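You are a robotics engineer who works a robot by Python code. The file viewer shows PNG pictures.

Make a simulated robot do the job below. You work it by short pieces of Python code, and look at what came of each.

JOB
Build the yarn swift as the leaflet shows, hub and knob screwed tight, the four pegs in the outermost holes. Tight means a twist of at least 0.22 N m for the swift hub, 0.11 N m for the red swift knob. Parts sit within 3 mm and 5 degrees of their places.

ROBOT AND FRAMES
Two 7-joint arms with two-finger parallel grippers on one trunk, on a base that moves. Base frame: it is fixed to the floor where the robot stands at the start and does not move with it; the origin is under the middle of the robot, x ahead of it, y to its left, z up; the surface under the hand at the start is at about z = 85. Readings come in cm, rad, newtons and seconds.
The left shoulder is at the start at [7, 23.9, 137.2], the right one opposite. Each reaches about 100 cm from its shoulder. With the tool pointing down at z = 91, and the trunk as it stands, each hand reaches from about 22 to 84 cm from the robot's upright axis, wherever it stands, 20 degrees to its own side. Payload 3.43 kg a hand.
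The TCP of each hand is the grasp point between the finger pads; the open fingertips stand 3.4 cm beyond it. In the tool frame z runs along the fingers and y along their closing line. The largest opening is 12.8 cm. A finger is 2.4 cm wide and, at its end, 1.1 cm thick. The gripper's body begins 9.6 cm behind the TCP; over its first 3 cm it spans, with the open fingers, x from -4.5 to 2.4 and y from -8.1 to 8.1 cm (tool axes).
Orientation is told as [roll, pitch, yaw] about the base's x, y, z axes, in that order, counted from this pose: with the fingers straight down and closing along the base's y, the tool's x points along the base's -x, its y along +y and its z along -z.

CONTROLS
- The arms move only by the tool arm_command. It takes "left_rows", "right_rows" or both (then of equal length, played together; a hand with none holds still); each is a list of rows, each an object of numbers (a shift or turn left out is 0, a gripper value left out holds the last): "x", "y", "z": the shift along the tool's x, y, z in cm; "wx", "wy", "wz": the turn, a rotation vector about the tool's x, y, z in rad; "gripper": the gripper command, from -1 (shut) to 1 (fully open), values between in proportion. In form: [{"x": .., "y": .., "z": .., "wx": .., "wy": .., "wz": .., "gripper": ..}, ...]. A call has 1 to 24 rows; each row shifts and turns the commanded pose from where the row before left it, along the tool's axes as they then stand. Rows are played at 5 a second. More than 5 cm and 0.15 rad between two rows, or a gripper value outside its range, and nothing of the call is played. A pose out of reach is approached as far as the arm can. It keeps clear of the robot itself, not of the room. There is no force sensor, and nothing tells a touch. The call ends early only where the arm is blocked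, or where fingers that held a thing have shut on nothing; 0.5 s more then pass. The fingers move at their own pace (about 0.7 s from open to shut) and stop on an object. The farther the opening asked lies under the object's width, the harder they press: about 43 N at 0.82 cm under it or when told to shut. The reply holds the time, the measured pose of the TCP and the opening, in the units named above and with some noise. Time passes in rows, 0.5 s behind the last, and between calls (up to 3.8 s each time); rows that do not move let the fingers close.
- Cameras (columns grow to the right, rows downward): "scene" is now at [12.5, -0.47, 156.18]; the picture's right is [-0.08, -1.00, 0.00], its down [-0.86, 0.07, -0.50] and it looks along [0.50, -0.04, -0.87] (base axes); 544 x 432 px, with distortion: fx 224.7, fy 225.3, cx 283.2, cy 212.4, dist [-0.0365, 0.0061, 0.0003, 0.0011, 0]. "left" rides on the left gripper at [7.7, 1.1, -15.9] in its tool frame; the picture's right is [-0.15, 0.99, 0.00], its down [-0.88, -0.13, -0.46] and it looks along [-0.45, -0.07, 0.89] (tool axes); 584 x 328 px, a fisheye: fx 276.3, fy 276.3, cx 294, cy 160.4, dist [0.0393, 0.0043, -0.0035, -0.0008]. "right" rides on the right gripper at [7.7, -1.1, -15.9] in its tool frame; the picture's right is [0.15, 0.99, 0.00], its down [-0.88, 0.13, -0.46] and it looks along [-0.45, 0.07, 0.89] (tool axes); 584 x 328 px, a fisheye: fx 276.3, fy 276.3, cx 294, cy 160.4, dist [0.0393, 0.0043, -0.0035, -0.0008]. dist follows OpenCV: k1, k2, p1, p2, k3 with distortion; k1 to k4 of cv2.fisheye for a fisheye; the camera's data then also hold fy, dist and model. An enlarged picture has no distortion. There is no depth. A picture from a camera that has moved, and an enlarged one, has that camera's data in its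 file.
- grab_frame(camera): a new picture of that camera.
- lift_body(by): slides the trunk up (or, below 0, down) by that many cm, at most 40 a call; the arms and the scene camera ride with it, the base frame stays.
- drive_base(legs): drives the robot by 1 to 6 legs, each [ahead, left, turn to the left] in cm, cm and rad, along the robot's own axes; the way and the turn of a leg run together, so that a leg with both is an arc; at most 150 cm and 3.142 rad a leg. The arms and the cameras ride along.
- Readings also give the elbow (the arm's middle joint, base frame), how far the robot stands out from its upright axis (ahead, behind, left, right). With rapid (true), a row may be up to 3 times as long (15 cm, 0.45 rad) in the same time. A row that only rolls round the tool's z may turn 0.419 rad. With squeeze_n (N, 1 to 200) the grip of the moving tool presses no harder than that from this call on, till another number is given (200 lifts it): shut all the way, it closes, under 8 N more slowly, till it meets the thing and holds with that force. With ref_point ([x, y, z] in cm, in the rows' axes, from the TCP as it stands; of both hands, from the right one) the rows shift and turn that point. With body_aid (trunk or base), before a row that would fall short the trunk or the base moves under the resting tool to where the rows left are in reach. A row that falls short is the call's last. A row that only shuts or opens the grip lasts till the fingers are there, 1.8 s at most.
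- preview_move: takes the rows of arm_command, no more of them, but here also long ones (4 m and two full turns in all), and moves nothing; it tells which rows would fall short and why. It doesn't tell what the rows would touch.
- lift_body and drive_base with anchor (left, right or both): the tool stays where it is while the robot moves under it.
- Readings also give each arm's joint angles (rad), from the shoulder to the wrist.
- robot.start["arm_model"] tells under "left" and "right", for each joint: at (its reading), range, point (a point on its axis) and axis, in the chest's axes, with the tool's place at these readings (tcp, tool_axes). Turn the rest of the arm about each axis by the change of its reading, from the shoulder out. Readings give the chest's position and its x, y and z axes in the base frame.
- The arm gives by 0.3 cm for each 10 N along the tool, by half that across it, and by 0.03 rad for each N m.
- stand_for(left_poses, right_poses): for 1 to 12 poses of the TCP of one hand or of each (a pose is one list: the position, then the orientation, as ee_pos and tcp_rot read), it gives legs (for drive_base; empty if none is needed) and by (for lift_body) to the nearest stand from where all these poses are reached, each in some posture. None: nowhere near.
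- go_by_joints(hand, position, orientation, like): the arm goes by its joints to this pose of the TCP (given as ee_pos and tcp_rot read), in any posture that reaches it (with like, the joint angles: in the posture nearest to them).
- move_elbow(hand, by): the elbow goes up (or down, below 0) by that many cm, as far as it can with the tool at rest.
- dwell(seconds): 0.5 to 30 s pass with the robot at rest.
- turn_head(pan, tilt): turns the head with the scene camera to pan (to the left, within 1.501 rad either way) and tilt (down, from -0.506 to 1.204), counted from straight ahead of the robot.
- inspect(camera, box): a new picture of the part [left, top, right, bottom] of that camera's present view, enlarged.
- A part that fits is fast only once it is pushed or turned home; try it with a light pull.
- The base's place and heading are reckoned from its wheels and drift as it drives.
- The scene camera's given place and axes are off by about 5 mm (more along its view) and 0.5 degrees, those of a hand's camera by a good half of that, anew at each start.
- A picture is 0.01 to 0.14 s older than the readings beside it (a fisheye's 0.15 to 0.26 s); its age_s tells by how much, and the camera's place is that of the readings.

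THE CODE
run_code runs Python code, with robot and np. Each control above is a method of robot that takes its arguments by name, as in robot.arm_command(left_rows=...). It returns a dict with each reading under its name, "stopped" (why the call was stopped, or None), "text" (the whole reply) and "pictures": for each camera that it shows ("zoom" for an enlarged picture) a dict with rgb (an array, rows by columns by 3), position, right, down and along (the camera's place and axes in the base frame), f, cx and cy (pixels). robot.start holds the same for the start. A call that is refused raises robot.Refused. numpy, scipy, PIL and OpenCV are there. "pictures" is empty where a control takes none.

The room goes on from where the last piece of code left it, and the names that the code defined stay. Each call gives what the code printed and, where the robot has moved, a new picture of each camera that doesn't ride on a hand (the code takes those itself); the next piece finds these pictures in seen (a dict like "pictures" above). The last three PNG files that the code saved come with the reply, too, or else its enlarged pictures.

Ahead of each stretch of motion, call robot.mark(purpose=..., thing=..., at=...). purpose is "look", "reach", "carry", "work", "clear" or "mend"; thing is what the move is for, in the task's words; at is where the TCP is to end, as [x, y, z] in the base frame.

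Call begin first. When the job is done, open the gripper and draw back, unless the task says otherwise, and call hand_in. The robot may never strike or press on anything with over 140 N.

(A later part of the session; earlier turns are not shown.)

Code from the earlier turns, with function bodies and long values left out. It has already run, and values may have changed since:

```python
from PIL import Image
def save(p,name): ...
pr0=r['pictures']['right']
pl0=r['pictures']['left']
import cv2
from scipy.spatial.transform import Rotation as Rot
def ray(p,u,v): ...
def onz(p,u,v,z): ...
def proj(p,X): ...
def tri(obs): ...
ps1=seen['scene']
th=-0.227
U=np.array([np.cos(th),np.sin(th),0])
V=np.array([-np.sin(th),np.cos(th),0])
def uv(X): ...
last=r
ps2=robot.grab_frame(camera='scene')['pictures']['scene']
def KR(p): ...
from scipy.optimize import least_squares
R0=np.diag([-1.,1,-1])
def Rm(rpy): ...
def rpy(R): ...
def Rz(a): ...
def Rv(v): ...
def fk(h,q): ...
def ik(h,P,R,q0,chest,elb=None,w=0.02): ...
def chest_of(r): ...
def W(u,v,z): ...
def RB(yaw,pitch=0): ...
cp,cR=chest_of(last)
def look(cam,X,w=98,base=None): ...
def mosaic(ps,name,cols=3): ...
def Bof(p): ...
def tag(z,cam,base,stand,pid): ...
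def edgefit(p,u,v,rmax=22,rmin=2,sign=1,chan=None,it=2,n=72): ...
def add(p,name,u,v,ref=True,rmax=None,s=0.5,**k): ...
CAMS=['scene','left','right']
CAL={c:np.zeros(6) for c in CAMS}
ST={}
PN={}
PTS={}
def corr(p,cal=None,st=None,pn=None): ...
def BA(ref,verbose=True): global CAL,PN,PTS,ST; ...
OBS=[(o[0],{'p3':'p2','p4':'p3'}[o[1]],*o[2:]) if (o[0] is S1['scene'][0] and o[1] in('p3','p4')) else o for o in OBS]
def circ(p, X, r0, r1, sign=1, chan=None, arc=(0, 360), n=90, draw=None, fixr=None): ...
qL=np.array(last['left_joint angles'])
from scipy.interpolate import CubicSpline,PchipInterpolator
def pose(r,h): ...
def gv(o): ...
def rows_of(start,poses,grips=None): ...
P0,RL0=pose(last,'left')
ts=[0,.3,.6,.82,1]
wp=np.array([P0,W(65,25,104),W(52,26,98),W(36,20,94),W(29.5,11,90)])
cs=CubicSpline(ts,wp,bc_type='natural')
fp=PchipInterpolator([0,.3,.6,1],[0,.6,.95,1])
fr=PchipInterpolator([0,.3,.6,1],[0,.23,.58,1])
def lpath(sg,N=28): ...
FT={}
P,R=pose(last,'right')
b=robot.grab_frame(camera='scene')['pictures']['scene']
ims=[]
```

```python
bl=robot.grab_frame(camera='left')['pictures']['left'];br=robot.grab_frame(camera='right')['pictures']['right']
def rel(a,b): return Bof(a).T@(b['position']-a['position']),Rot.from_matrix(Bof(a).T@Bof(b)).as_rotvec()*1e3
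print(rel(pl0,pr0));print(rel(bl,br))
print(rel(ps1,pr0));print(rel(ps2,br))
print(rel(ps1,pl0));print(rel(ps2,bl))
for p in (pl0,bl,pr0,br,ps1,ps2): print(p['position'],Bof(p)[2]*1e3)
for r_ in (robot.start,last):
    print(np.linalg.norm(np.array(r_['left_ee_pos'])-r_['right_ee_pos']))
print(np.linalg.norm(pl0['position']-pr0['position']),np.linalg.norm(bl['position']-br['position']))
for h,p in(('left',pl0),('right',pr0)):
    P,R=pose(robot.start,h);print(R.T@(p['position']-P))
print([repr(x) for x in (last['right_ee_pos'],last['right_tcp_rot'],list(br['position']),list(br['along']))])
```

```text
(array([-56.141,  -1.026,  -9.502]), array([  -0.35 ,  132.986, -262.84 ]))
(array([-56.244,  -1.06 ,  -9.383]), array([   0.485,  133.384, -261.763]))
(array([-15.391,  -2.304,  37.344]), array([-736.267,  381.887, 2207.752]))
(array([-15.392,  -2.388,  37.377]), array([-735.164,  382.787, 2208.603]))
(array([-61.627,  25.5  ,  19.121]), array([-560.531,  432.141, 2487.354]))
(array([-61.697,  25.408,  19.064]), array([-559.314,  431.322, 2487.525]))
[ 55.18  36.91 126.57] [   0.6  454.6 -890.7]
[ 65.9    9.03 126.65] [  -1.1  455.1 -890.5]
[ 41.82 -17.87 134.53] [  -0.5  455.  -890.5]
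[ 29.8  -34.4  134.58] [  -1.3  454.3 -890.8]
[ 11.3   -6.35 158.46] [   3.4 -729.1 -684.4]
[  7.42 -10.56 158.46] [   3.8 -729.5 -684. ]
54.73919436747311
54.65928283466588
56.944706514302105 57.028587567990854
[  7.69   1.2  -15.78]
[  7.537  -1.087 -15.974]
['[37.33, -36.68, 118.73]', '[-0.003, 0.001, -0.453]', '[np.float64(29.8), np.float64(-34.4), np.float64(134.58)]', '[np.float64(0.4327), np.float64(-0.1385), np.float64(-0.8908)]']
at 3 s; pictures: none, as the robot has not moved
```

```python
def nomT(h):
    s=1 if h=='left' else -1;a=0.1475*s;t=0.4722
    B=Rz(a)@np.array([[0,1,0],[-np.cos(t),0,-np.sin(t)],[-np.sin(t),0,np.cos(t)]]).T
    return np.array([7.68,1.14*s,-15.9]),B
NOM={h:nomT(h) for h in('left','right')}
def toolof(p,h=None):
    t,B=NOM[h or p['cam']];R=Rot.from_matrix((p['B'] if 'B' in p else Bof(p))@B.T).as_matrix()
    return p['position']-R@t,R
FIX=[]
for z,s,c1,c2 in [(FT['left'][0],-1,(296,193),(343,343)),(FT['left'][1],1,(291,195),(289,355)),(FT['right'][0],-1,(289,207),(290,361)),(FT['right'][1],1,(263,212),(217,357))]:
    P,R=toolof(z)
    for x,c in((1.14,c1),(-1.14,c2)): FIX.append((z,P+R@[x,s*6.4,3.38],c,1.5))
P,R=toolof(FT['right'][0])
FIX+=[(FT['scene'][0],P+R@[1.14,-6.4,3.38],(321,277),2),(FT['scene'][0],P+R@[-1.14,-6.4,3.38],(290,248),2),(FT['scene'][1],P+R@[1.14,6.4,3.38],(886-544,275),2)]
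def BA(ref,verbose=True,ps=(.015,.0004)):
    global CAL,ST,PN,PTS
    cnt={}
    for o in OBS: cnt.setdefault(o[1],set()).add(o[0]['pid'])
    names=sorted(n for n in cnt if len(cnt[n])>1);obs=[o for o in OBS if o[1] in names]
    sts=sorted({o[0]['stand'] for o in obs}-{ref});pids=sorted({o[0]['pid'] for o in obs})
    X0=np.array([tri([(corr(o[0],CAL,{},{}),o[2],o[3]) for o in obs if o[1]==n])[0] for n in names])
    G={}
    for o in obs: G.setdefault(id(o[0]),[]).append(o)
    lab=[(o[1],o[0]['pid']) for g in G.values() for o in g]
    G=[(g[0][0],[names.index(o[1]) for o in g],np.array([o[2:4] for o in g]),np.array([o[4] for o in g])) for g in G.values()]
    n1=18+3*len(sts);n2=n1+6*len(pids)
    def un(x): return {c:x[6*i:6*i+6] for i,c in enumerate(CAMS)},{s:x[18+3*i:21+3*i] for i,s in enumerate(sts)},{s:x[n1+6*i:n1+6*i+6] for i,s in enumerate(pids)},x[n2:].reshape(-1,3)
    sig=np.concatenate([[.4,.4,.7,.007,.007,.007],[.25,.25,.4,.004,.004,.004]*2,[1,1,.02]*len(sts),([ps[0]]*3+[ps[1]]*3)*len(pids)])
    def f(x):
        cal,st,pn,X=un(x);e=[]
        for p,ix,px,s in G:
            q=corr(p,cal,st,pn);c=(X[ix]-q['position'])@Bof(q)
            e.append(((c[:,:2]/c[:,2:]*q['f']+[q['cx'],q['cy']]-px)/s[:,None]).ravel())
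        for p,Xf,px,s in FIX:
            q=corr(p,cal,{},{});c=(Xf-q['position'])@Bof(q);e.append((c[:2]/c[2]*q['f']+[q['cx'],q['cy']]-px)/s)
        return np.concatenate(e+[x[:n2]/sig])
    s=least_squares(f,np.concatenate([np.zeros(n2),X0.ravel()]),x_scale=np.concatenate([sig,np.full(X0.size,.1)]),loss='soft_l1',f_scale=2,max_nfev=25)
    CAL,ST,PN,X=un(s.x);PTS=dict(zip(names,X))
    sd=np.sqrt(np.diag(np.linalg.inv(s.jac.T@s.jac)));no=2*len(lab)
    print('rms',np.sqrt(np.mean(s.fun[:no]**2)).round(2),'fix',np.sqrt(np.mean(s.fun[no:-n2]**2)).round(2),'pose rms',np.sqrt(np.mean((s.x[n1:n2]/sig[n1:])**2)).round(2),[(lab[i//2],round(s.fun[i],1)) for i in range(no) if abs(s.fun[i])>3])
    for i,c in enumerate(CAMS): print(c,CAL[c][:3],CAL[c][3:]*1e3,'sd',sd[6*i:6*i+3],sd[6*i+3:6*i+6]*1e3)
    print(ST)
    if verbose:
        for i,n in enumerate(names):
            if verbose is True or n in verbose: print(n,uv(X[i]),sd[n2+3*i:n2+3*i+3])
BA(1,['A0','A+3','A-3','B0','C0','w1','w2','hubtop','knob','ins'])
PID=[1];STAND=[1];LOG=[]
def cam(h): return tag(robot.grab_frame(camera=h)['pictures'][h],h,robot.grab_frame(camera=h)['pictures'][h],STAND[0],PID[0])
def cam(h):
    b=robot.grab_frame(camera=h)['pictures'][h];return tag(b,h,b,STAND[0],PID[0])
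def Z(h,X,w=98):
    b=cam(h);return tag(look(h,X,w,base=corr(b)),h,b,STAND[0],PID[0])
def tool(h): return toolof(cam(h))
CMD={h:tool(h) for h in('left','right')}
def byaw(R): return Rot.from_matrix(Rz(-th)@R@R0.T).as_euler('xyz')
def status(hs=('left','right')):
    for h in hs:
        P,R=tool(h);Pr,Rr=pose(last,h);LOG.append((h,R.T@(Pr-P),Rot.from_matrix(R.T@Rr).as_rotvec()))
        print(h,'uvz',uv(P),'ypr',byaw(R),'| err',uv(P-CMD[h][0]),uv(Rot.from_matrix(R@CMD[h][1].T).as_rotvec()*1e3).round(1),'| open',last[h+'_opening'],'\n   q',last[h+'_joint angles'],'elbow',uv(np.array(last[h+'_elbow'])).round(1),'chest z',last['chest position'][2])
def play(left=None,right=None,gl=None,gr=None,quiet=False,**kw):
    global last
    n=len(left or right);k=int(np.ceil(n/24));edges=np.linspace(0,n,k+1).astype(int)
    for a,b in zip(edges[:-1],edges[1:]):
        args=dict(kw)
        for h,ps_,g in(('left',left,gl),('right',right,gr)):
            if ps_: args[h+'_rows']=rows_of(CMD[h],ps_[a:b],None if g is None else g[a:b])
        last=robot.arm_command(**args);PID[0]+=1
        for h,ps_ in(('left',left),('right',right)):
            if ps_: CMD[h]=ps_[b-1]
        extra=[l for l in last['text'].split('\n') if l.split(':')[0] not in robot.start]
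        if extra: print('TEXT',extra)
        if last['stopped']: print('STOPPED',last['stopped']);status();raise RuntimeError('stopped')
    if not quiet: status([h for h,p in(('left',left),('right',right)) if p])
def mark(purpose,thing,P): robot.mark(purpose=purpose,thing=thing,at=[round(float(x),1) for x in P])
def path(h,pts,R1=None,yaw=None,v=3.5,w=0.14,N=None,rs=(0,1),rad=4,start=None,ease=True):
    # polyline with rounded corners; orientation slerped (or yawed by a given angle) over the part rs of the time
    P0,Ra=start or CMD[h];pts=[P0]+[np.array(p,float) for p in pts];D=[pts[0]]
    for a,b,c in zip(pts[:-2],pts[1:-1],pts[2:]):
        la,lc=np.linalg.norm(a-b),np.linalg.norm(c-b);s=b+(a-b)/la*min(rad,la/2);e=b+(c-b)/lc*min(rad,lc/2)
        D+=[(1-t)**2*s+2*t*(1-t)*b+t*t*e for t in np.linspace(0,1,15)]
    D=np.array(D+[pts[-1]]);L=np.r_[0,np.cumsum(np.linalg.norm(np.diff(D,axis=0),axis=1))]
    yaw=yaw or 0
    rv=np.zeros(3) if R1 is None else Rot.from_matrix((Rz(yaw)@Ra).T@R1).as_rotvec()
    def mk(N):
        t=np.linspace(0,1,N+1)[1:];s=t-0.75*np.sin(2*np.pi*t)/(2*np.pi) if ease else t
        f=np.clip((t-rs[0])/(rs[1]-rs[0]),0,1)
        return [(np.array([np.interp(x*L[-1],L,D[:,k]) for k in range(3)]),Rz(yaw*g)@Ra@Rv(rv*g)) for x,g in zip(s,f)]
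    if N: return mk(N)
    for N in range(1,200):
        o=mk(N);ro=rows_of((P0,Ra),o)
        if max(np.linalg.norm([r['x'],r['y'],r['z']]) for r in ro)<=v and max(np.linalg.norm([r['wx'],r['wy'],r['wz']]) for r in ro)<=w: return o
status()
```

```text
rms 0.36 fix 0.77 pose rms 0.43 []
scene [-0.405  0.352  0.519] [-6.466 -2.075  2.355] sd [0.068 0.093 0.057] [1.404 0.929 0.852]
left [-0.153  0.227  0.666] [-3.984  1.278  1.43 ] sd [0.032 0.046 0.032] [2.207 1.387 0.829]
right [0.246 0.013 0.163] [ 2.044  3.792 -4.972] sd [0.027 0.033 0.033] [1.45  1.066 0.797]
{0: array([ 0.02 , -0.058, -0.003])}
A+3 [62.571 10.579 87.21 ] [0.047 0.036 0.059]
A-3 [ 62.446 -31.501  87.237] [0.056 0.048 0.078]
A0 [ 62.508 -10.466  87.224] [0.048 0.041 0.058]
B0 [ 56.9   -10.451  86.307] [0.047 0.039 0.058]
C0 [ 50.435 -22.003  87.424] [0.046 0.039 0.069]
hubtop [44.538 -8.398 94.835] [0.044 0.039 0.064]
ins [50.134 43.681 85.661] [0.087 0.054 0.117]
knob [52.343  8.277 87.389] [0.057 0.046 0.088]
w1 [ 46.161 -17.438  86.165] [0.046 0.039 0.069]
w2 [ 46.141 -23.947  86.167] [0.046 0.041 0.077]
left uvz [ 69.402  20.777 110.752] ypr [-0.001 -0.    -0.227] | err [0. 0. 0.] [0. 0. 0.] | open 12.81 
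   q [1.0, 0.761, -0.724, 1.669, 1.171, -2.004, 0.644] elbow [ 46.2  42.5 121.8] chest z 137.18
right uvz [ 44.505 -27.454 118.675] ypr [-0.001  0.    -0.228] | err [0. 0. 0.] [0. 0. 0.] | open 12.79 
   q [1.6, 0.714, -1.445, 2.152, -1.475, 1.679, -1.698] elbow [ 29.  -57.5 138.6] chest z 137.18
at 3 s; pictures: none, as the robot has not moved
```

```python
P0=CMD['left'][0]
ts=[0,.3,.6,.82,1];wp=np.array([P0,W(65,25,105),W(52,26,100),W(36,21,96),W(29,11,90)])
cs=CubicSpline(ts,wp,bc_type='natural')
LP=lpath(-1,31)
RG=RB(-np.pi/2-0.003);G1=W(50.42,-27.05,89.1)
rp=path('right',[G1+[0,0,7]],RG,N=15)
print(robot.preview_move(left_rows=rows_of(CMD['left'],LP[:15]),right_rows=rows_of(CMD['right'],rp))['text'])
mark('reach','upper base bar',G1)
play(left=LP[:15],right=rp,gl=list(np.linspace(12.5,7,15)),gr=list(np.linspace(12.5,5.8,15)))
zs=[Z('right',PTS['C0']),Z('right',PTS['B-2'],150),Z('right',PTS['hubtop'],130),Z('right',PTS['B0'],130),Z('right',(PTS['w1']+PTS['w2'])/2,120),cam('right')]
mosaic(zs,'a.png')
```

```text
every row is in reach
TEXT ["left joints allow a turn about the tool's z of: [6.283, -2.443]", "right joints allow a turn about the tool's z of: [3.84, -2.443]"]
left uvz [ 58.147  26.379 101.846] ypr [-1.308 -0.18   1.225] | err [-0.535  0.072  0.033] [-0.   1.3  2.2] | open 7.02 
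   q [-0.443, 0.782, -0.023, 2.262, -0.211, -0.518, 2.313] elbow [  9.2  53.5 108.3] chest z 137.06
right uvz [ 50.263 -27.12   96.076] ypr [ 0.005  0.001 -1.575] | err [-0.157 -0.07  -0.024] [ 1.3 -5.3 -0.7] | open 5.8 
   q [1.23, 0.62, -1.581, 1.866, -1.902, 1.449, -0.529] elbow [ 30.4 -54.1 124.9] chest z 137.06
at 8 s; pictures: scene, a.png
```

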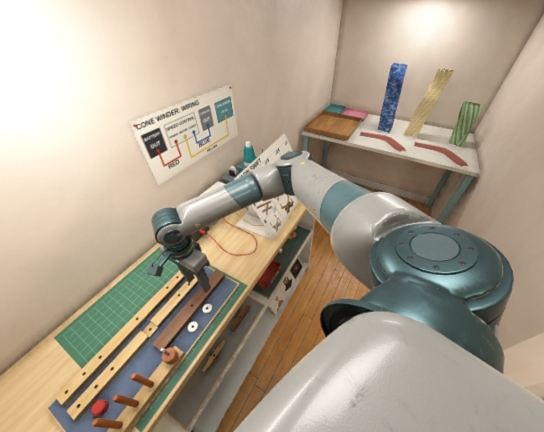

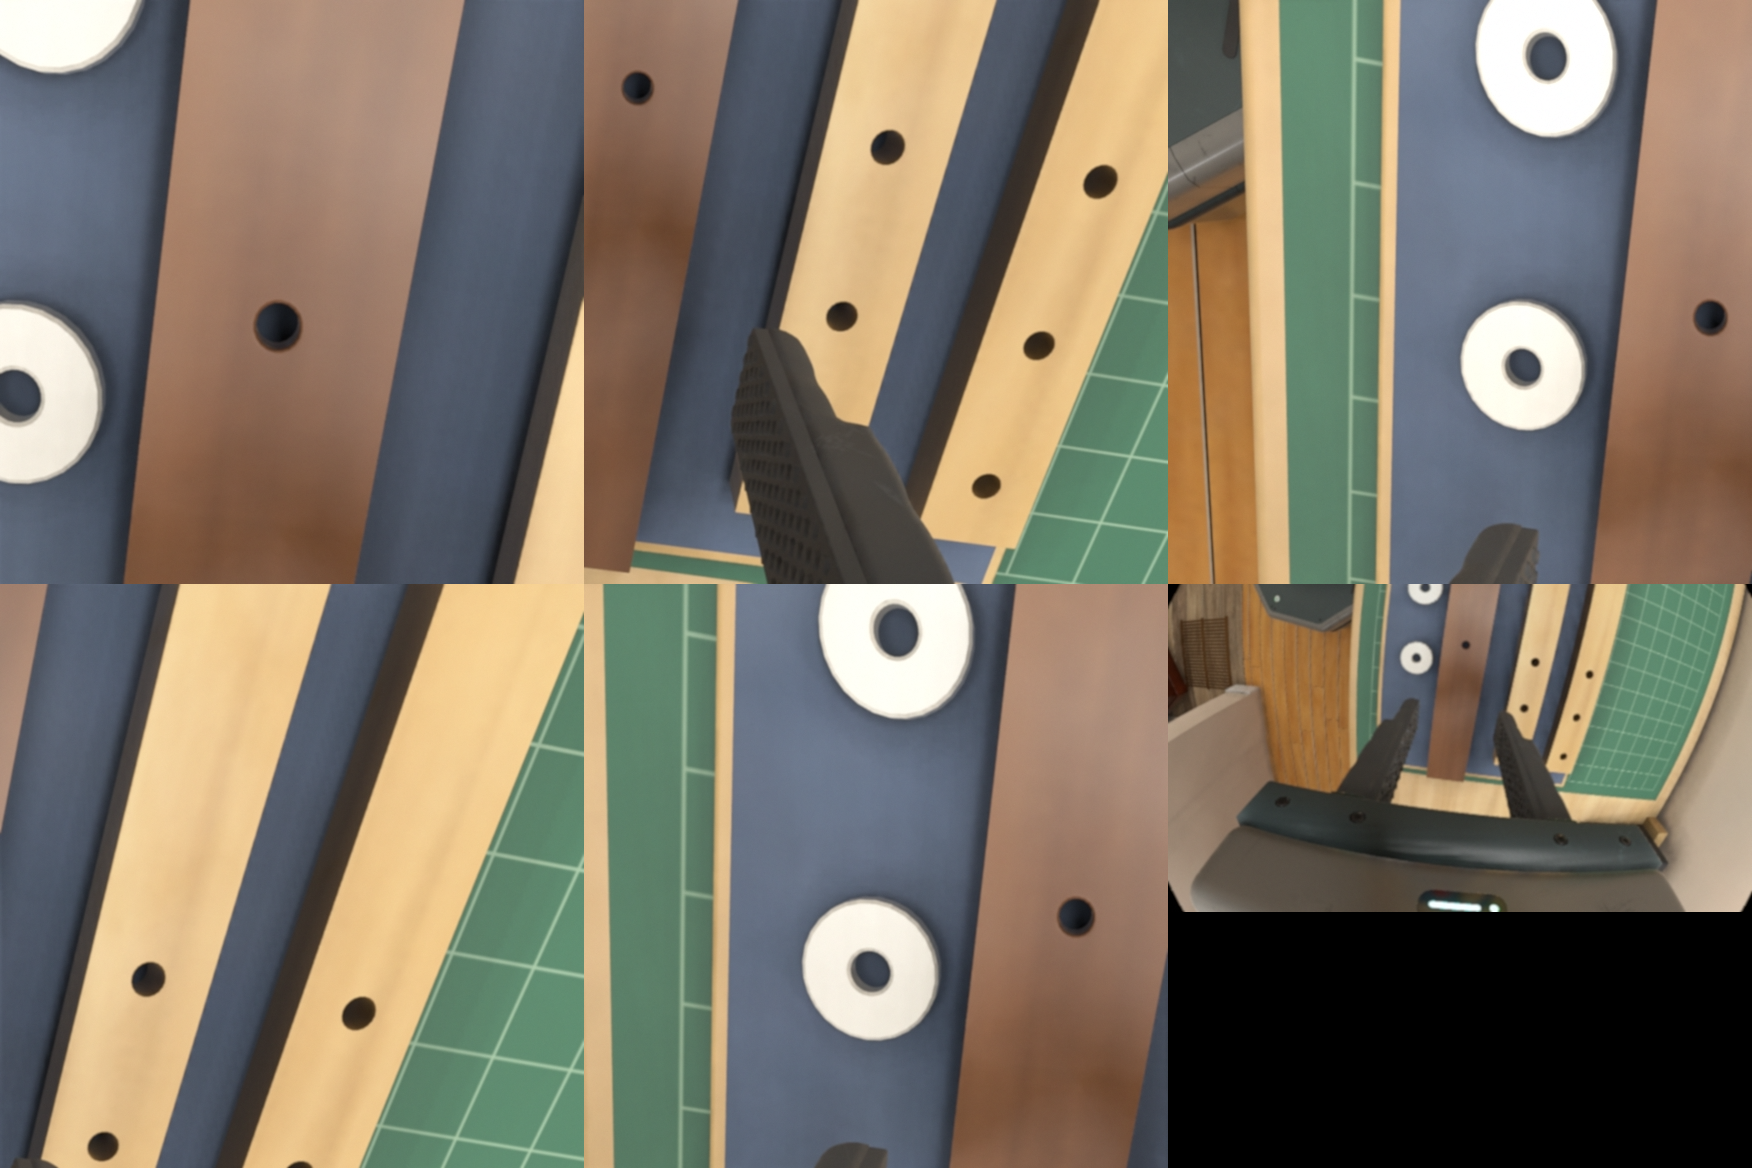

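```python
PID[0]+=1;status()
def addc(p,name,X=None,r0=.22,r1=.65,s=0.5,pr=True,**k):
    X=PTS[name] if X is None else X
    Xc,dia,res=circ(p,X,r0,r1,**k);u,v=proj(corr(p),Xc)[0]
    if pr: print(name,p['cam'],uv(Xc),'d',uv(Xc-X)[:2],dia,res)
    if res<0.012: OBS.append((p,name,u,v,s))
    else: print('  skipped')
    return Xc
z=Z('right',PTS['B-2'],150)
for n in('B-1','B-2','A-1','A-2','A-3'): addc(z,n)
z=Z('right',PTS['w2'],120)
addc(z,'w2');addc(z,'w1');addc(z,'C0',s=1.5)
print(z['age_s'],z['position'],zs[0]['position'])
```

```text
left uvz [ 58.147  26.379 101.846] ypr [-1.308 -0.18   1.225] | err [-0.535  0.072  0.033] [-0.   1.3  2.2] | open 7.02 
   q [-0.443, 0.782, -0.023, 2.262, -0.211, -0.518, 2.313] elbow [  9.2  53.5 108.3] chest z 137.06
right uvz [ 50.263 -27.12   96.076] ypr [ 0.005  0.001 -1.575] | err [-0.157 -0.07  -0.024] [ 1.3 -5.3 -0.7] | open 5.8 
   q [1.23, 0.62, -1.581, 1.866, -1.902, 1.449, -0.529] elbow [ 30.4 -54.1 124.9] chest z 137.06
B-1 right [ 56.685 -22.625  87.234] d [-0.178 -0.153] 0.85 0.0012
B-2 right [ 56.669 -27.157  87.236] d [-0.18  -0.179] 0.847 0.0015
A-1 right [ 62.326 -22.644  87.237] d [-0.143 -0.159] 0.849 0.0014
A-2 right [ 62.314 -27.178  87.238] d [-0.142 -0.186] 0.845 0.0004
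A-3 right [ 62.301 -31.715  87.237] d [-0.145 -0.213] 0.84 0.0015
w2 right [ 45.915 -24.092  86.167] d [-0.227 -0.145] 0.879 0.0009
w1 right [ 46.175 -17.489  86.165] d [ 0.014 -0.051] 1.054 0.0822
  skipped
C0 right [ 50.217 -22.153  87.424] d [-0.218 -0.15 ] 0.771 0.0043
0.201 [ 43.43 -30.   111.98] [ 43.43 -30.   111.98]
at 8 s; pictures: 104_zoom.png, 106_zoom.png
```

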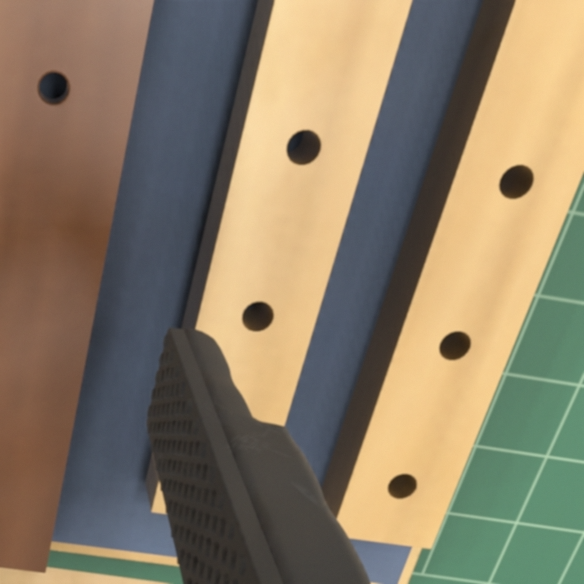

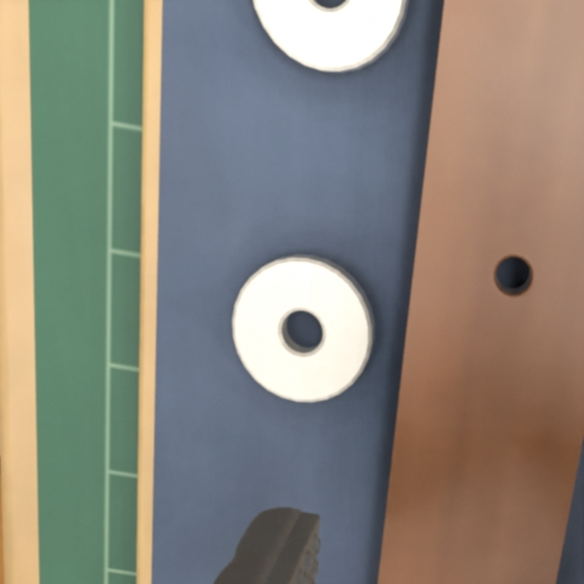

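```python
BA(1,['A0','A+3','A-3','B0','C0','w1','w2','hubtop','knob','ins'])
print(PN);print(LOG[-2:]);print(last['text'])
g=robot.grab_frame(camera='right');print(g['taken'])
a=Z('right',PTS['B-2'],150);print(a['position'],edgefit(a,303,147,25)[:2],edgefit(zs[1],303,147,25)[:2],a['cx'],zs[1]['cx'],a['cy'],zs[1]['cy'])
print(seen['scene']['position'],cam('scene')['position'])
save(cam('left'),'a.png')
```

```text
rms 0.41 fix 1.03 pose rms 0.74 []
scene [-0.407  0.343  0.443] [-6.045 -1.123  1.466] sd [0.067 0.087 0.056] [1.181 0.894 0.861]
left [-0.051  0.268  0.684] [-1.778 -3.654  1.334] sd [0.027 0.038 0.033] [1.763 1.081 0.801]
right [0.3   0.05  0.098] [ 4.027  1.935 -5.161] sd [0.026 0.028 0.037] [1.162 0.873 0.766]
{0: array([-0.049, -0.017, -0.004])}
A+3 [62.469 10.493 87.215] [0.034 0.026 0.061]
A-3 [ 62.229 -31.54   87.447] [0.033 0.035 0.063]
A0 [ 62.358 -10.549  87.327] [0.029 0.03  0.055]
B0 [ 56.746 -10.53   86.427] [0.029 0.027 0.053]
C0 [ 50.26  -22.054  87.621] [0.027 0.026 0.055]
hubtop [44.408 -8.459 94.97 ] [0.036 0.032 0.057]
ins [50.036 43.584 85.686] [0.084 0.049 0.117]
knob [52.228  8.196 87.424] [0.048 0.039 0.086]
w1 [ 46.001 -17.498  86.355] [0.028 0.026 0.056]
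w2 [ 45.967 -23.982  86.4  ] [0.025 0.025 0.057]
{('left', 0): array([ 0.001, -0.001,  0.   , -0.   , -0.   ,  0.   ]), ('left', 1): array([-0.003, -0.011, -0.004, -0.   ,  0.   , -0.   ]), ('right', 0): array([ 0.009,  0.004,  0.009,  0.   , -0.   ,  0.   ]), ('right', 1): array([-0.033, -0.006,  0.003, -0.   ,  0.001, -0.   ]), ('right', 3): array([ 0.025,  0.018, -0.006,  0.   , -0.   ,  0.   ]), ('scene', 0): array([-0.01 , -0.002, -0.004, -0.   ,  0.001, -0.   ]), ('scene', 1): array([ 0.006,  0.   ,  0.002, -0.   , -0.   ,  0.   ])}
[('left', array([-0.016,  0.12 ,  0.173]), array([0.002, 0.002, 0.   ])), ('right', array([-0.021, -0.118, -0.064]), array([ 0.002,  0.003, -0.001]))]
time_s: 7.7
left_ee_pos: [62.73, 12.58, 101.69]
left_tcp_rot: [-1.309, -0.18, 0.996]
left_opening: 7.02
left_joint angles: [-0.443, 0.782, -0.023, 2.262, -0.211, -0.518, 2.313]
left_elbow: [20.98, 50.11, 108.27]
right_ee_pos: [42.75, -37.73, 96.14]
right_tcp_rot: [0.003, 0.004, -1.801]
right_opening: 5.8
right_joint angles: [1.23, 0.62, -1.581, 1.866, -1.902, 1.449, -0.529]
right_elbow: [17.47, -59.55, 124.93]
left joints allow a turn about the tool's z of: [6.283, -2.443]
right joints allow a turn about the tool's z of: [3.84, -2.443]
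trunk travel left (down, up): [-85.2, 8.8]
robot x, y, heading: [-0.13, -0.19, -0.453]
stands out: [61.8, 29.9, 62.8, 52.8]
chest position: [0.38, -0.13, 137.06]
chest axes: [[0.8989, -0.4382, -0.0026], [0.4382, 0.8989, -0.0006], [0.0026, -0.0006, 1.0]]
head pan, tilt: [-0.85, 0.75]

[ 43.43 -30.   111.98] (311.71002197265625, 141.7547607421875) (303.2901611328125, 147.0190887451172) 46.9 39.5 437.9 441.7
[  7.18 -10.51 158.5 ] [  7.18 -10.51 158.5 ]
at 8 s; pictures: a.png
```

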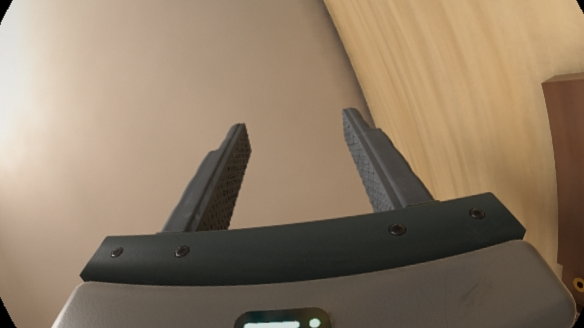

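```python
def settle(t=0.5):
    global last
    last=robot.dwell(seconds=t);PID[0]+=1
b0=cam('right');X0,_,_=circ(Z('right',PTS['B-2'],150),PTS['B-1'],.22,.65)
a0=robot.inspect(camera='right',box=[320,30,418,128])['pictures']['zoom']
settle();status()
a1=robot.inspect(camera='right',box=[320,30,418,128])['pictures']['zoom']
u,v=proj(corr(tag(a0,'right',b0,1,3)),PTS['B-1'])[0]
print(edgefit(a0,u,v,40)[:2],edgefit(a1,u,v,40)[:2])
print(rel(b0,cam('right')),cam('scene')['position'],LOG[-2:],last['chest position'])
save(a1,'a.png')
```

```text
left uvz [ 58.159  26.37  101.856] ypr [-1.308 -0.18   1.225] | err [-0.523  0.064  0.042] [-0.   1.3  2.2] | open 7.02 
   q [-0.443, 0.782, -0.023, 2.262, -0.211, -0.518, 2.313] elbow [  9.2  53.5 108.3] chest z 137.06
right uvz [ 50.27  -27.128  96.086] ypr [ 0.005  0.001 -1.575] | err [-0.15  -0.078 -0.014] [ 1.2 -5.  -0.9] | open 5.8 
   q [1.23, 0.62, -1.581, 1.864, -1.902, 1.449, -0.529] elbow [ 30.3 -54.4 124.8] chest z 137.06
(256.2474060058594, 316.61260986328125) (261.4621887207031, 312.0003967285156)
(array([ 0.011,  0.013, -0.005]), array([-0.011, -0.306, -0.024])) [  7.18 -10.51 158.5 ] [('left', array([-0.025,  0.123,  0.168]), array([0.002, 0.002, 0.002])), ('right', array([-0.023, -0.122, -0.064]), array([ 0.002,  0.003, -0.001]))] [0.39, -0.13, 137.06]
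at 8 s; pictures: scene, a.png
```

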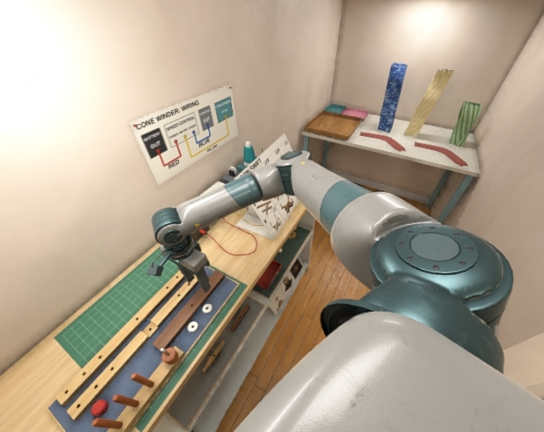

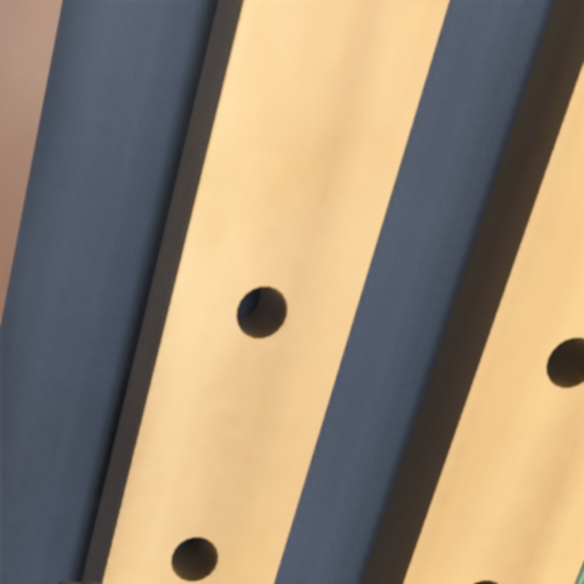

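```python
OBS=[o for o in OBS if o[0]['pid']!=('right',3)]
z=Z('right',PTS['B-2'],150)
for n in('B-1','B-2','A-1','A-2','A-3'): addc(z,n)
z=Z('right',PTS['w1'],120)
addc(z,'w2',s=1);addc(z,'w1',s=1);addc(z,'C0',s=1.5)
BA(1,['A0','A+3','A-3','B0','C0','w1','w2','hubtop','knob','ins'],ps=(.01,.0002))
save(z,'a.png')
```

```text
B-1 right [ 56.72  -22.488  87.41 ] d [0.042 0.043] 0.843 0.001
B-2 right [ 56.691 -26.968  87.438] d [0.039 0.057] 0.836 0.0006
A-1 right [ 62.31  -22.512  87.399] d [0.024 0.039] 0.84 0.0013
A-2 right [ 62.278 -26.993  87.423] d [0.021 0.055] 0.836 0.0009
A-3 right [ 62.246 -31.466  87.447] d [0.017 0.074] 0.832 0.0028
w2 right [ 46.051 -23.935  86.4  ] d [0.084 0.047] 0.871 0.0016
w1 right [ 46.072 -17.459  86.355] d [0.071 0.039] 0.872 0.0008
C0 right [ 50.321 -22.021  87.621] d [0.061 0.033] 0.763 0.0048
rms 0.39 fix 1.08 pose rms 0.41 []
scene [-0.388  0.399  0.44 ] [-6.288 -1.498  3.03 ] sd [0.061 0.078 0.046] [1.006 0.744 0.612]
left [-0.103  0.233  0.677] [-3.599 -1.26   2.133] sd [0.024 0.034 0.032] [1.55  0.911 0.689]
right [0.278 0.052 0.11 ] [ 4.141  2.617 -4.293] sd [0.022 0.021 0.033] [0.787 0.673 0.644]
{0: array([ 0.042, -0.007, -0.003])}
A+3 [62.532 10.545 87.224] [0.029 0.022 0.055]
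A-3 [ 62.318 -31.521  87.326] [0.026 0.029 0.057]
A0 [ 62.431 -10.5    87.272] [0.024 0.026 0.05 ]
B0 [ 56.821 -10.478  86.36 ] [0.023 0.022 0.048]
C0 [ 50.337 -22.016  87.503] [0.02 0.02 0.05]
hubtop [44.475 -8.4   94.894] [0.031 0.028 0.053]
ins [50.149 43.681 85.677] [0.07  0.042 0.104]
knob [52.298  8.258 87.412] [0.044 0.036 0.083]
w1 [ 46.071 -17.446  86.242] [0.02  0.018 0.048]
w2 [ 46.042 -23.951  86.259] [0.019 0.02  0.053]
at 8 s; pictures: a.png
```

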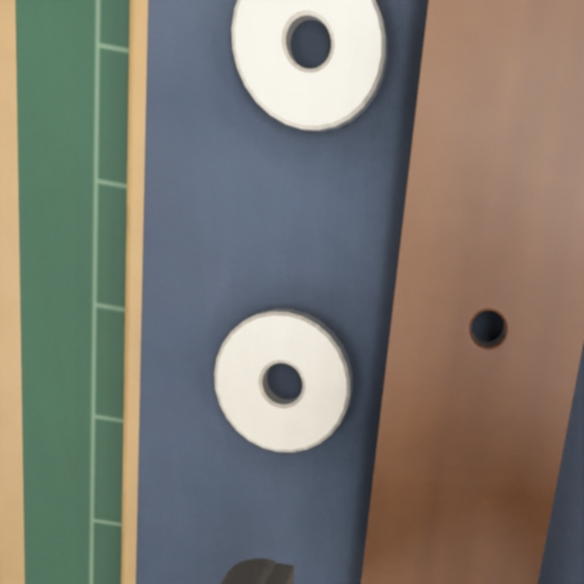

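```python
G1=W(50.48,-27.05,89.2);RG=Rv(V*0.004)@RB(-np.pi/2-0.004)
rp=path('right',[G1],RG,N=16)
mark('reach','upper base bar',G1)
play(left=LP[15:]+LP[-1:],right=rp+rp[-1:])
mosaic([cam('right'),cam('left'),Z('right',W(50.3,-25,87.5),190)],'a.png',2)
```

```text
TEXT ["left joints allow a turn about the tool's z of: [2.793, -1.047]", "right joints allow a turn about the tool's z of: [4.014, -2.443]"]
left uvz [28.736 10.977 90.134] ypr [0.048 1.516 2.81 ] | err [-0.264 -0.023  0.134] [-0.8  5.1 -2.4] | open 7.02 
   q [-0.908, 0.229, -0.304, 2.039, 0.487, 0.475, 2.609] elbow [-16.4  37.3 108.9] chest z 137.26
right uvz [ 50.318 -26.984  89.203] ypr [ 0.003  0.004 -1.573] | err [-0.162  0.066  0.003] [ 4.  -7.   1.5] | open 5.8 
   q [1.136, 0.583, -1.62, 1.754, -1.988, 1.358, -0.571] elbow [ 29.7 -53.  121.6] chest z 137.26
at 13 s; pictures: scene, a.png
```

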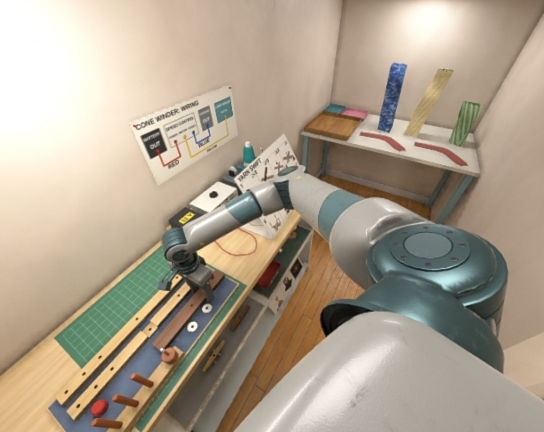

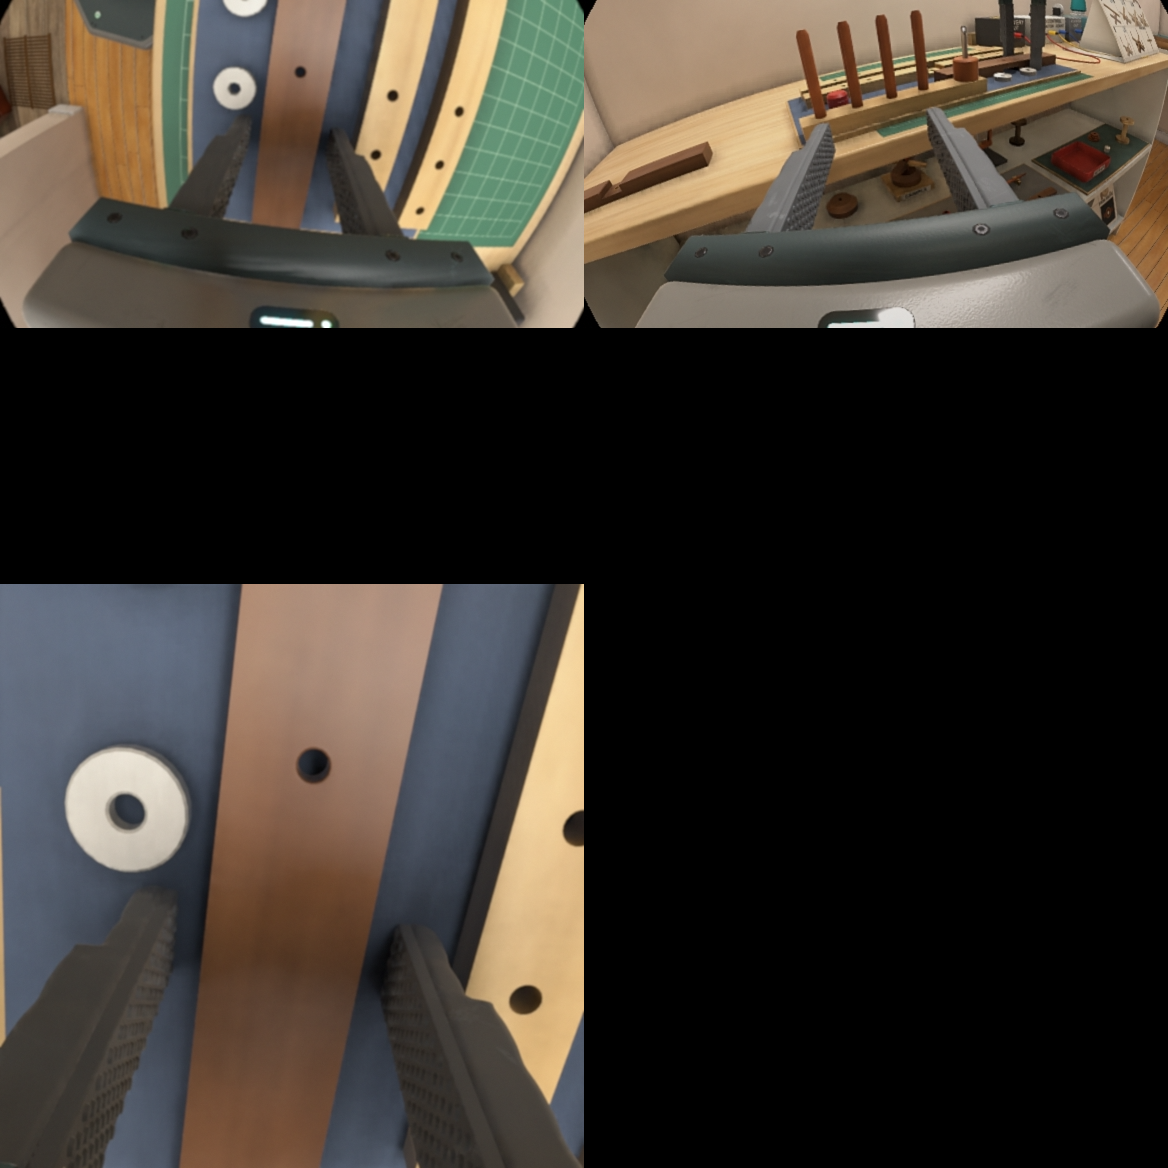

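```python
z=Z('right',PTS['B-1']+U*3,150)
for n in('B-1','B-2','A-1','A-2'): addc(z,n)
z=Z('right',PTS['w2']+U*2,120)
addc(z,'w2',s=1);addc(z,'C0',s=1.5)
zh=Z('left',PTS['hubtop']-[0,0,4],70);zp=Z('left',PTS['p4']-[0,0,5],110);zp2=Z('left',PTS['p1']-[0,0,5]+V*2,110);zb=Z('left',PTS['ins'],98);zk=Z('left',PTS['knob'],60);zf=Z('left',PTS['w2'],60)
mosaic([zh,zp,zp2,zb,zk,zf],'a.png')
```

```text
B-1 right [ 56.723 -22.385  87.307] d [-0.037  0.109] 0.844 0.0007
B-2 right [ 56.692 -26.883  87.321] d [-0.042  0.113] 0.84 0.0016
A-1 right [ 62.339 -22.409  87.305] d [-0.028  0.109] 0.843 0.001
A-2 right [ 62.303 -26.91   87.317] d [-0.038  0.11 ] 0.837 0.0005
w2 right [ 46.009 -23.838  86.259] d [-0.033  0.113] 0.88 0.0005
C0 right [ 50.297 -21.912  87.503] d [-0.04   0.104] 0.78 0.0068
at 13 s; pictures: a.png
```

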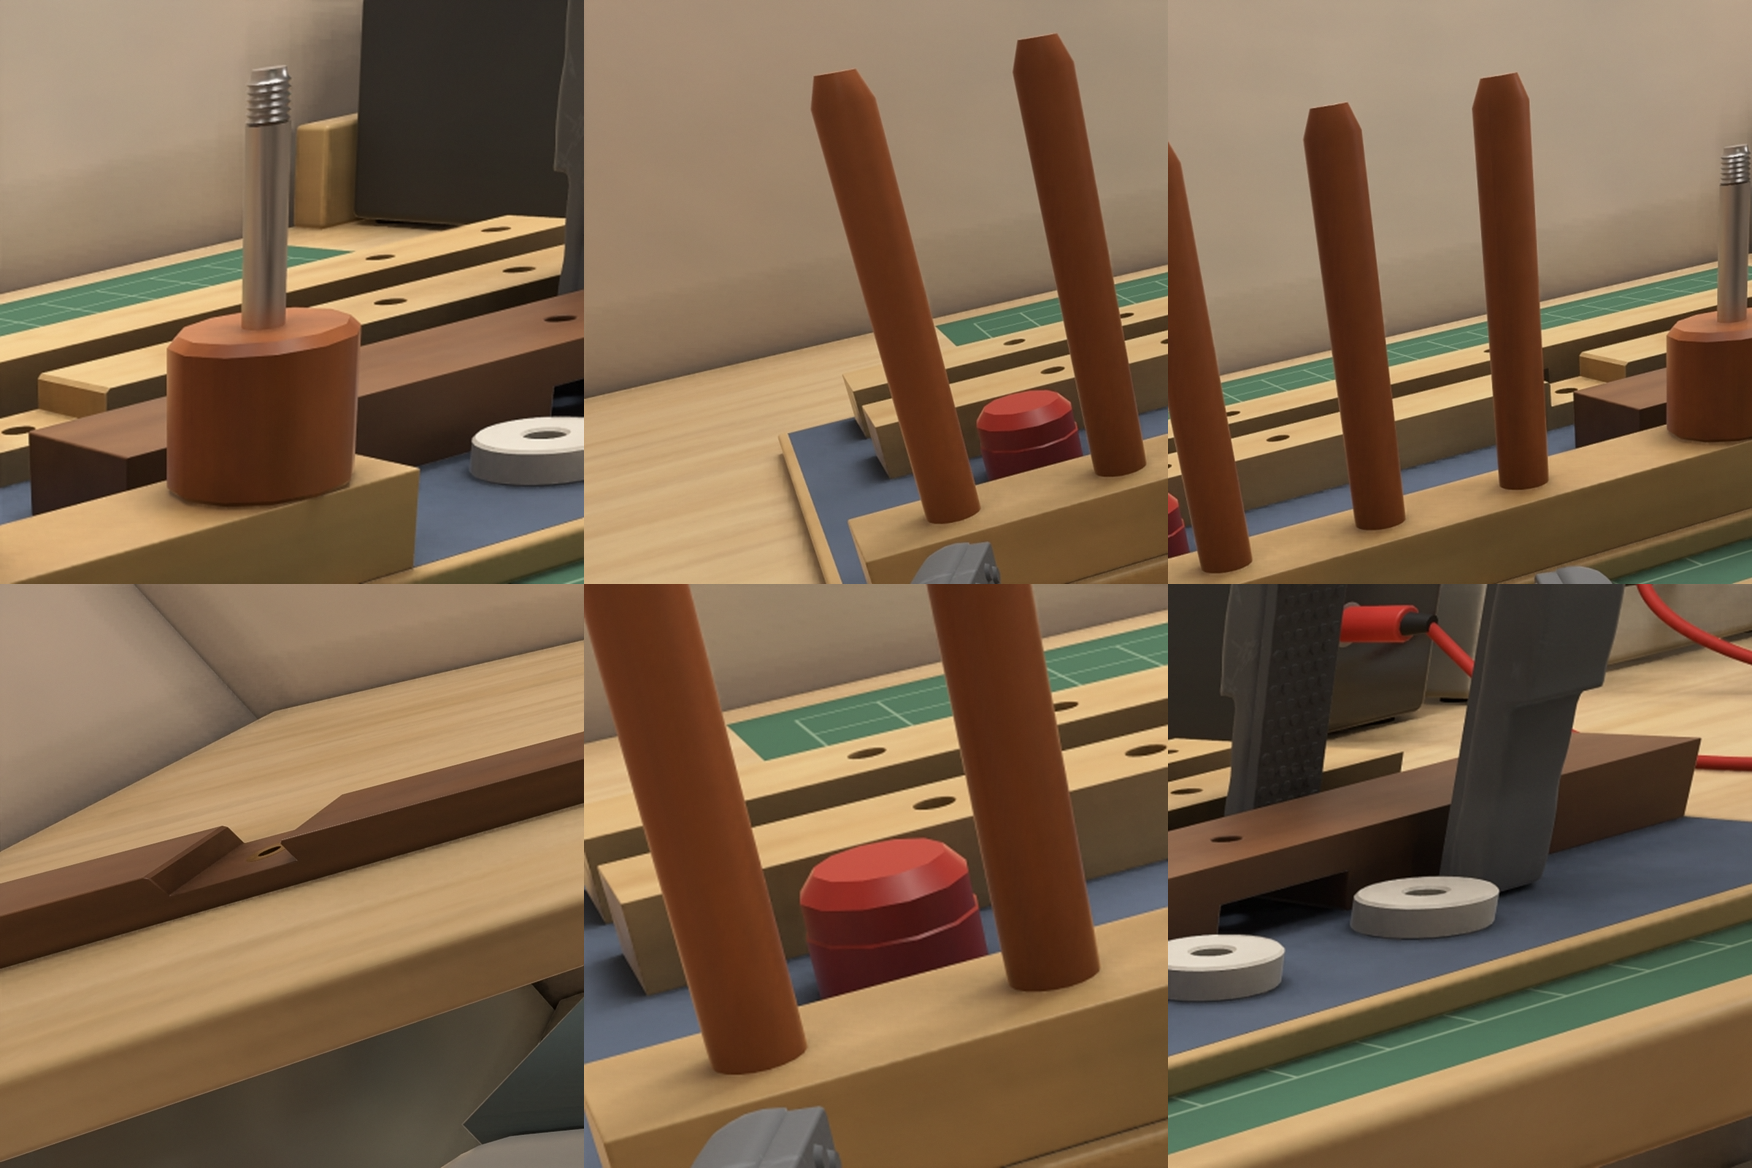

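```python
add(zh,'hubtop',269,68,False,s=1);add(zp,'p4',834.5-584,73,False,s=1);add(zp,'p3',1037-584,37,False,s=1);add(zp2,'p2',1329.5-1168,106,False,s=1);add(zp2,'p1',1498.5-1168,75.5,False,s=1)
add(zk,'knob',883-584,858-584,False,s=1.5);add(zb,'ins',269,850-584,False,s=1);add(zf,'w2',1425-1168,890-584,False,s=1);add(zf,'w1',1212-1168,950-584,False,s=1);add(zf,'C0',1226-1168,839-584,False,s=1)
add(zk,'B+2',934-584,803-584,False,s=1);add(zk,'A+2',866-584,753-584,False,s=1)
BA(1,['A0','A+3','A-3','B0','C0','w1','w2','hubtop','knob','ins','p1','p2','p3','p4'],ps=(.04,.0006))
print({k:np.r_[uv(v[:3]),uv(v[3:])*1e3].round(2) for k,v in PN.items()})
def side(p,X,u,v):
    # point on the vertical plane through X facing the camera: lateral offset (to the right), z
    q=corr(p);o,d=ray(q,u,v);n=np.array(X)-o;n[2]=0;n/=np.linalg.norm(n);Y=o+d*((X-o)@n)/(d@n)
    return np.array([(Y-X)@np.cross(n,[0,0,1]),Y[2]])
print('hub',[side(zh,PTS['hubtop'],*p) for p in [(251,70),(287,66),(246,124),(290,121),(242,324),(285,323),(167,350),(361,330),(167,488),(355,468)]])
print('peg',[side(zp2,PTS['p1'],p[0]-1168,p[1]) for p in [(1480,79),(1517,72),(1473,108),(1529,100),(1499,482),(1548,478)]])
print('knob',[side(zk,PTS['knob'],p[0]-584,p[1]-584) for p in [(801,900),(969,868),(808,940),(976,903)]])
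print('w2',[side(zf,PTS['w2'],p[0]-1168,p[1]-584) for p in [(1353,895),(1499,889),(1350,925),(1496,918)]])
def hold(h,n=1): return [CMD[h]]*n
def grip(h,o,n=1,**k):
    play(**{h:hold(h,n),'g'+h[0]:[o]*n},**k)
grip('right',0,squeeze_n=60)
```

```text
rms 0.41 fix 0.82 pose rms 1.03 []
scene [-0.457  0.255  0.535] [-7.39  -1.174  2.421] sd [0.073 0.086 0.062] [1.177 0.994 0.921]
left [-0.122  0.254  0.644] [-3.082 -0.343  1.766] sd [0.021 0.028 0.029] [1.248 0.75  0.806]
right [0.242 0.048 0.126] [ 3.387  4.379 -4.12 ] sd [0.029 0.027 0.035] [1.161 1.093 0.796]
{0: array([ 0.042, -0.042, -0.004])}
A+3 [62.504 10.532 87.364] [0.038 0.033 0.064]
A-3 [ 62.317 -31.452  87.404] [0.035 0.045 0.061]
A0 [ 62.417 -10.469  87.376] [0.033 0.036 0.057]
B0 [ 56.819 -10.45   86.469] [0.031 0.032 0.056]
C0 [ 50.356 -21.973  87.577] [0.027 0.033 0.057]
hubtop [44.507 -8.384 94.983] [0.031 0.032 0.048]
ins [50.176 43.595 85.772] [0.073 0.053 0.072]
knob [52.301  8.2   87.751] [0.047 0.037 0.059]
p1 [44.56  -1.404 97.544] [0.033 0.034 0.048]
p2 [44.565  3.101 97.529] [0.033 0.031 0.047]
p3 [44.576  7.608 97.536] [0.037 0.032 0.048]
p4 [44.576 12.109 97.526] [0.044 0.036 0.049]
w1 [ 46.096 -17.414  86.354] [0.027 0.03  0.055]
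w2 [ 46.073 -23.899  86.365] [0.027 0.033 0.057]
{('left', 0): array([ 0.01, -0.02,  0.  , -0.2 , -0.12, -0.01]), ('left', 1): array([-0.01, -0.07, -0.01, -0.06,  0.23, -0.25]), ('left', 5): array([-0.07,  0.01, -0.24,  0.34,  0.56, -0.08]), ('right', 0): array([ 0.  ,  0.03,  0.04,  0.03, -0.13,  0.25]), ('right', 1): array([-0.02, -0.01, -0.01,  0.19,  0.06, -0.38]), ('right', 4): array([ 0.01,  0.06,  0.02,  0.28, -0.09,  0.18]), ('right', 5): array([ 0.05, -0.05,  0.04, -0.22, -0.16,  0.06]), ('scene', 0): array([-0.01, -0.  ,  0.  ,  0.07,  0.19, -0.14]), ('scene', 1): array([ 0.03,  0.04, -0.01,  0.29, -0.04,  0.6 ])}
hub [array([-0.311, 94.995]), array([ 0.304, 94.979]), array([-0.381, 94.122]), array([ 0.382, 94.077]), array([-0.389, 90.637]), array([ 0.396, 90.579]), array([-1.784, 90.288]), array([ 1.769, 90.317]), array([-1.79 , 87.596]), array([ 1.783, 87.723])]
peg [array([-0.445, 97.542]), array([ 0.446, 97.558]), array([-0.662, 96.955]), array([ 0.696, 96.929]), array([-0.685, 87.627]), array([ 0.684, 87.59 ])]
knob [array([-1.556, 87.339]), array([ 1.457, 87.307]), array([-1.607, 86.615]), array([ 1.453, 86.666])]
w2 [array([-1.505, 86.332]), array([ 1.512, 86.345]), array([-1.48 , 85.618]), array([ 1.556, 85.679])]
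TEXT ["right joints allow a turn about the tool's z of: [4.014, -2.443]"]
right uvz [ 50.322 -26.964  89.209] ypr [ 0.002  0.004 -1.573] | err [-0.158  0.086  0.009] [ 4.4 -6.2  1.5] | open 3.96 
   q [1.136, 0.583, -1.62, 1.752, -1.986, 1.358, -0.572] elbow [ 29.7 -53.  121.6] chest z 137.26
at 14 s; pictures: scene
```

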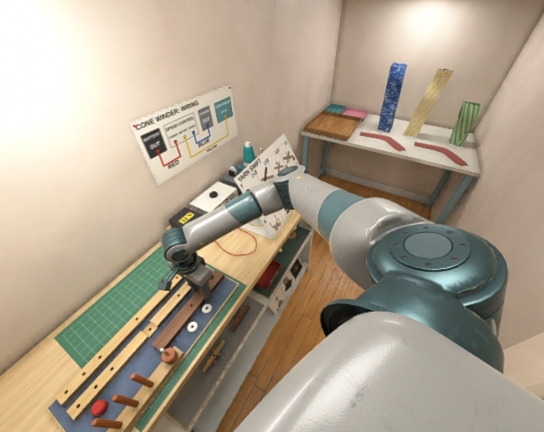

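```python
b=corr(cam('right'));print('rear wall foot',uv(onz(b,100,197,0)),'| scene',uv(onz(ps2,461,222,0)))
zc0=Z('right',PTS['C0'],190)
P=CMD['right'][0]
mark('carry','upper base bar',W(55.2,43.7,88.5))
play(right=path('right',[P+[0,0,16]]))
zc1=Z('right',PTS['C0']+[0,0,16],190)
mosaic([zc0,zc1],'a.png')
```

```text
rear wall foot [ -42.844 -108.886    0.   ] | scene [ -75.005 -230.969    0.   ]
TEXT ["right joints allow a turn about the tool's z of: [3.665, -2.443]"]
right uvz [ 50.201 -27.018 105.118] ypr [-0.001  0.001 -1.575] | err [-0.279  0.032 -0.082] [ 1.4 -3.   0.2] | open 3.96 
   q [1.344, 0.634, -1.496, 1.937, -1.763, 1.578, -0.499] elbow [ 31.1 -55.  129.6] chest z 137.26
at 16 s; pictures: scene, a.png
```

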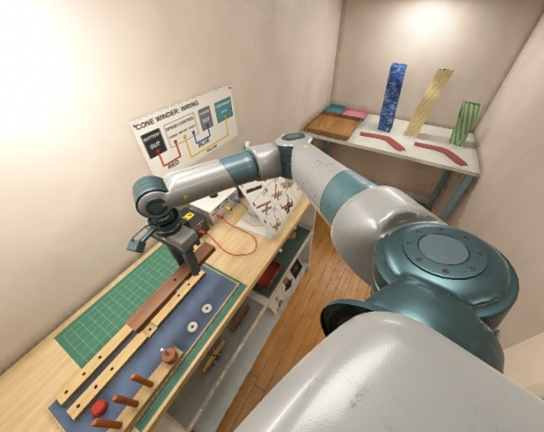

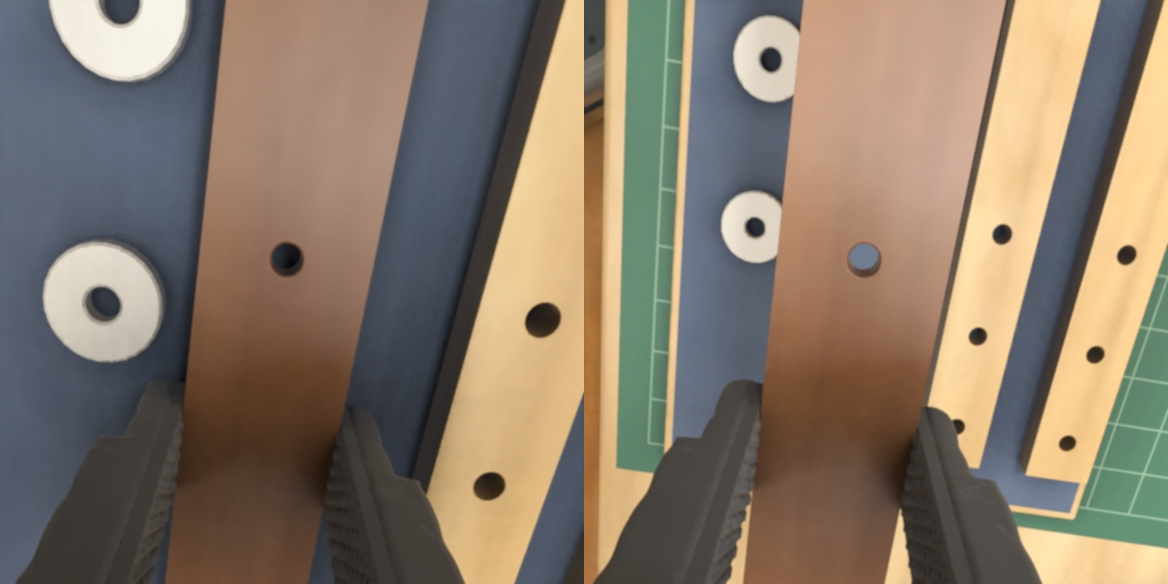

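```python
print([uv(onz(b,*p,0)) for p in [(85,112),(100,197),(82,10),(84,60),(60,108)]])
c=cam('right');Image.fromarray(c['rgb']).resize((1168,656)).save('a.png')
z=robot.inspect(camera='right',box=[0,0,200,60])['pictures']['zoom'];save(z,'b.png');zrear=z
print(last['stands out'])
```

```text
[array([-42.484, -60.831,   0.   ]), array([ -42.844, -108.886,    0.   ]), array([-41.336, -14.416,   0.   ]), array([-40.416, -36.4  ,   0.   ]), array([-59.36, -60.  ,   0.  ])]
[61.9, 32.3, 39.8, 53.7]
at 16 s; pictures: a.png, b.png
```

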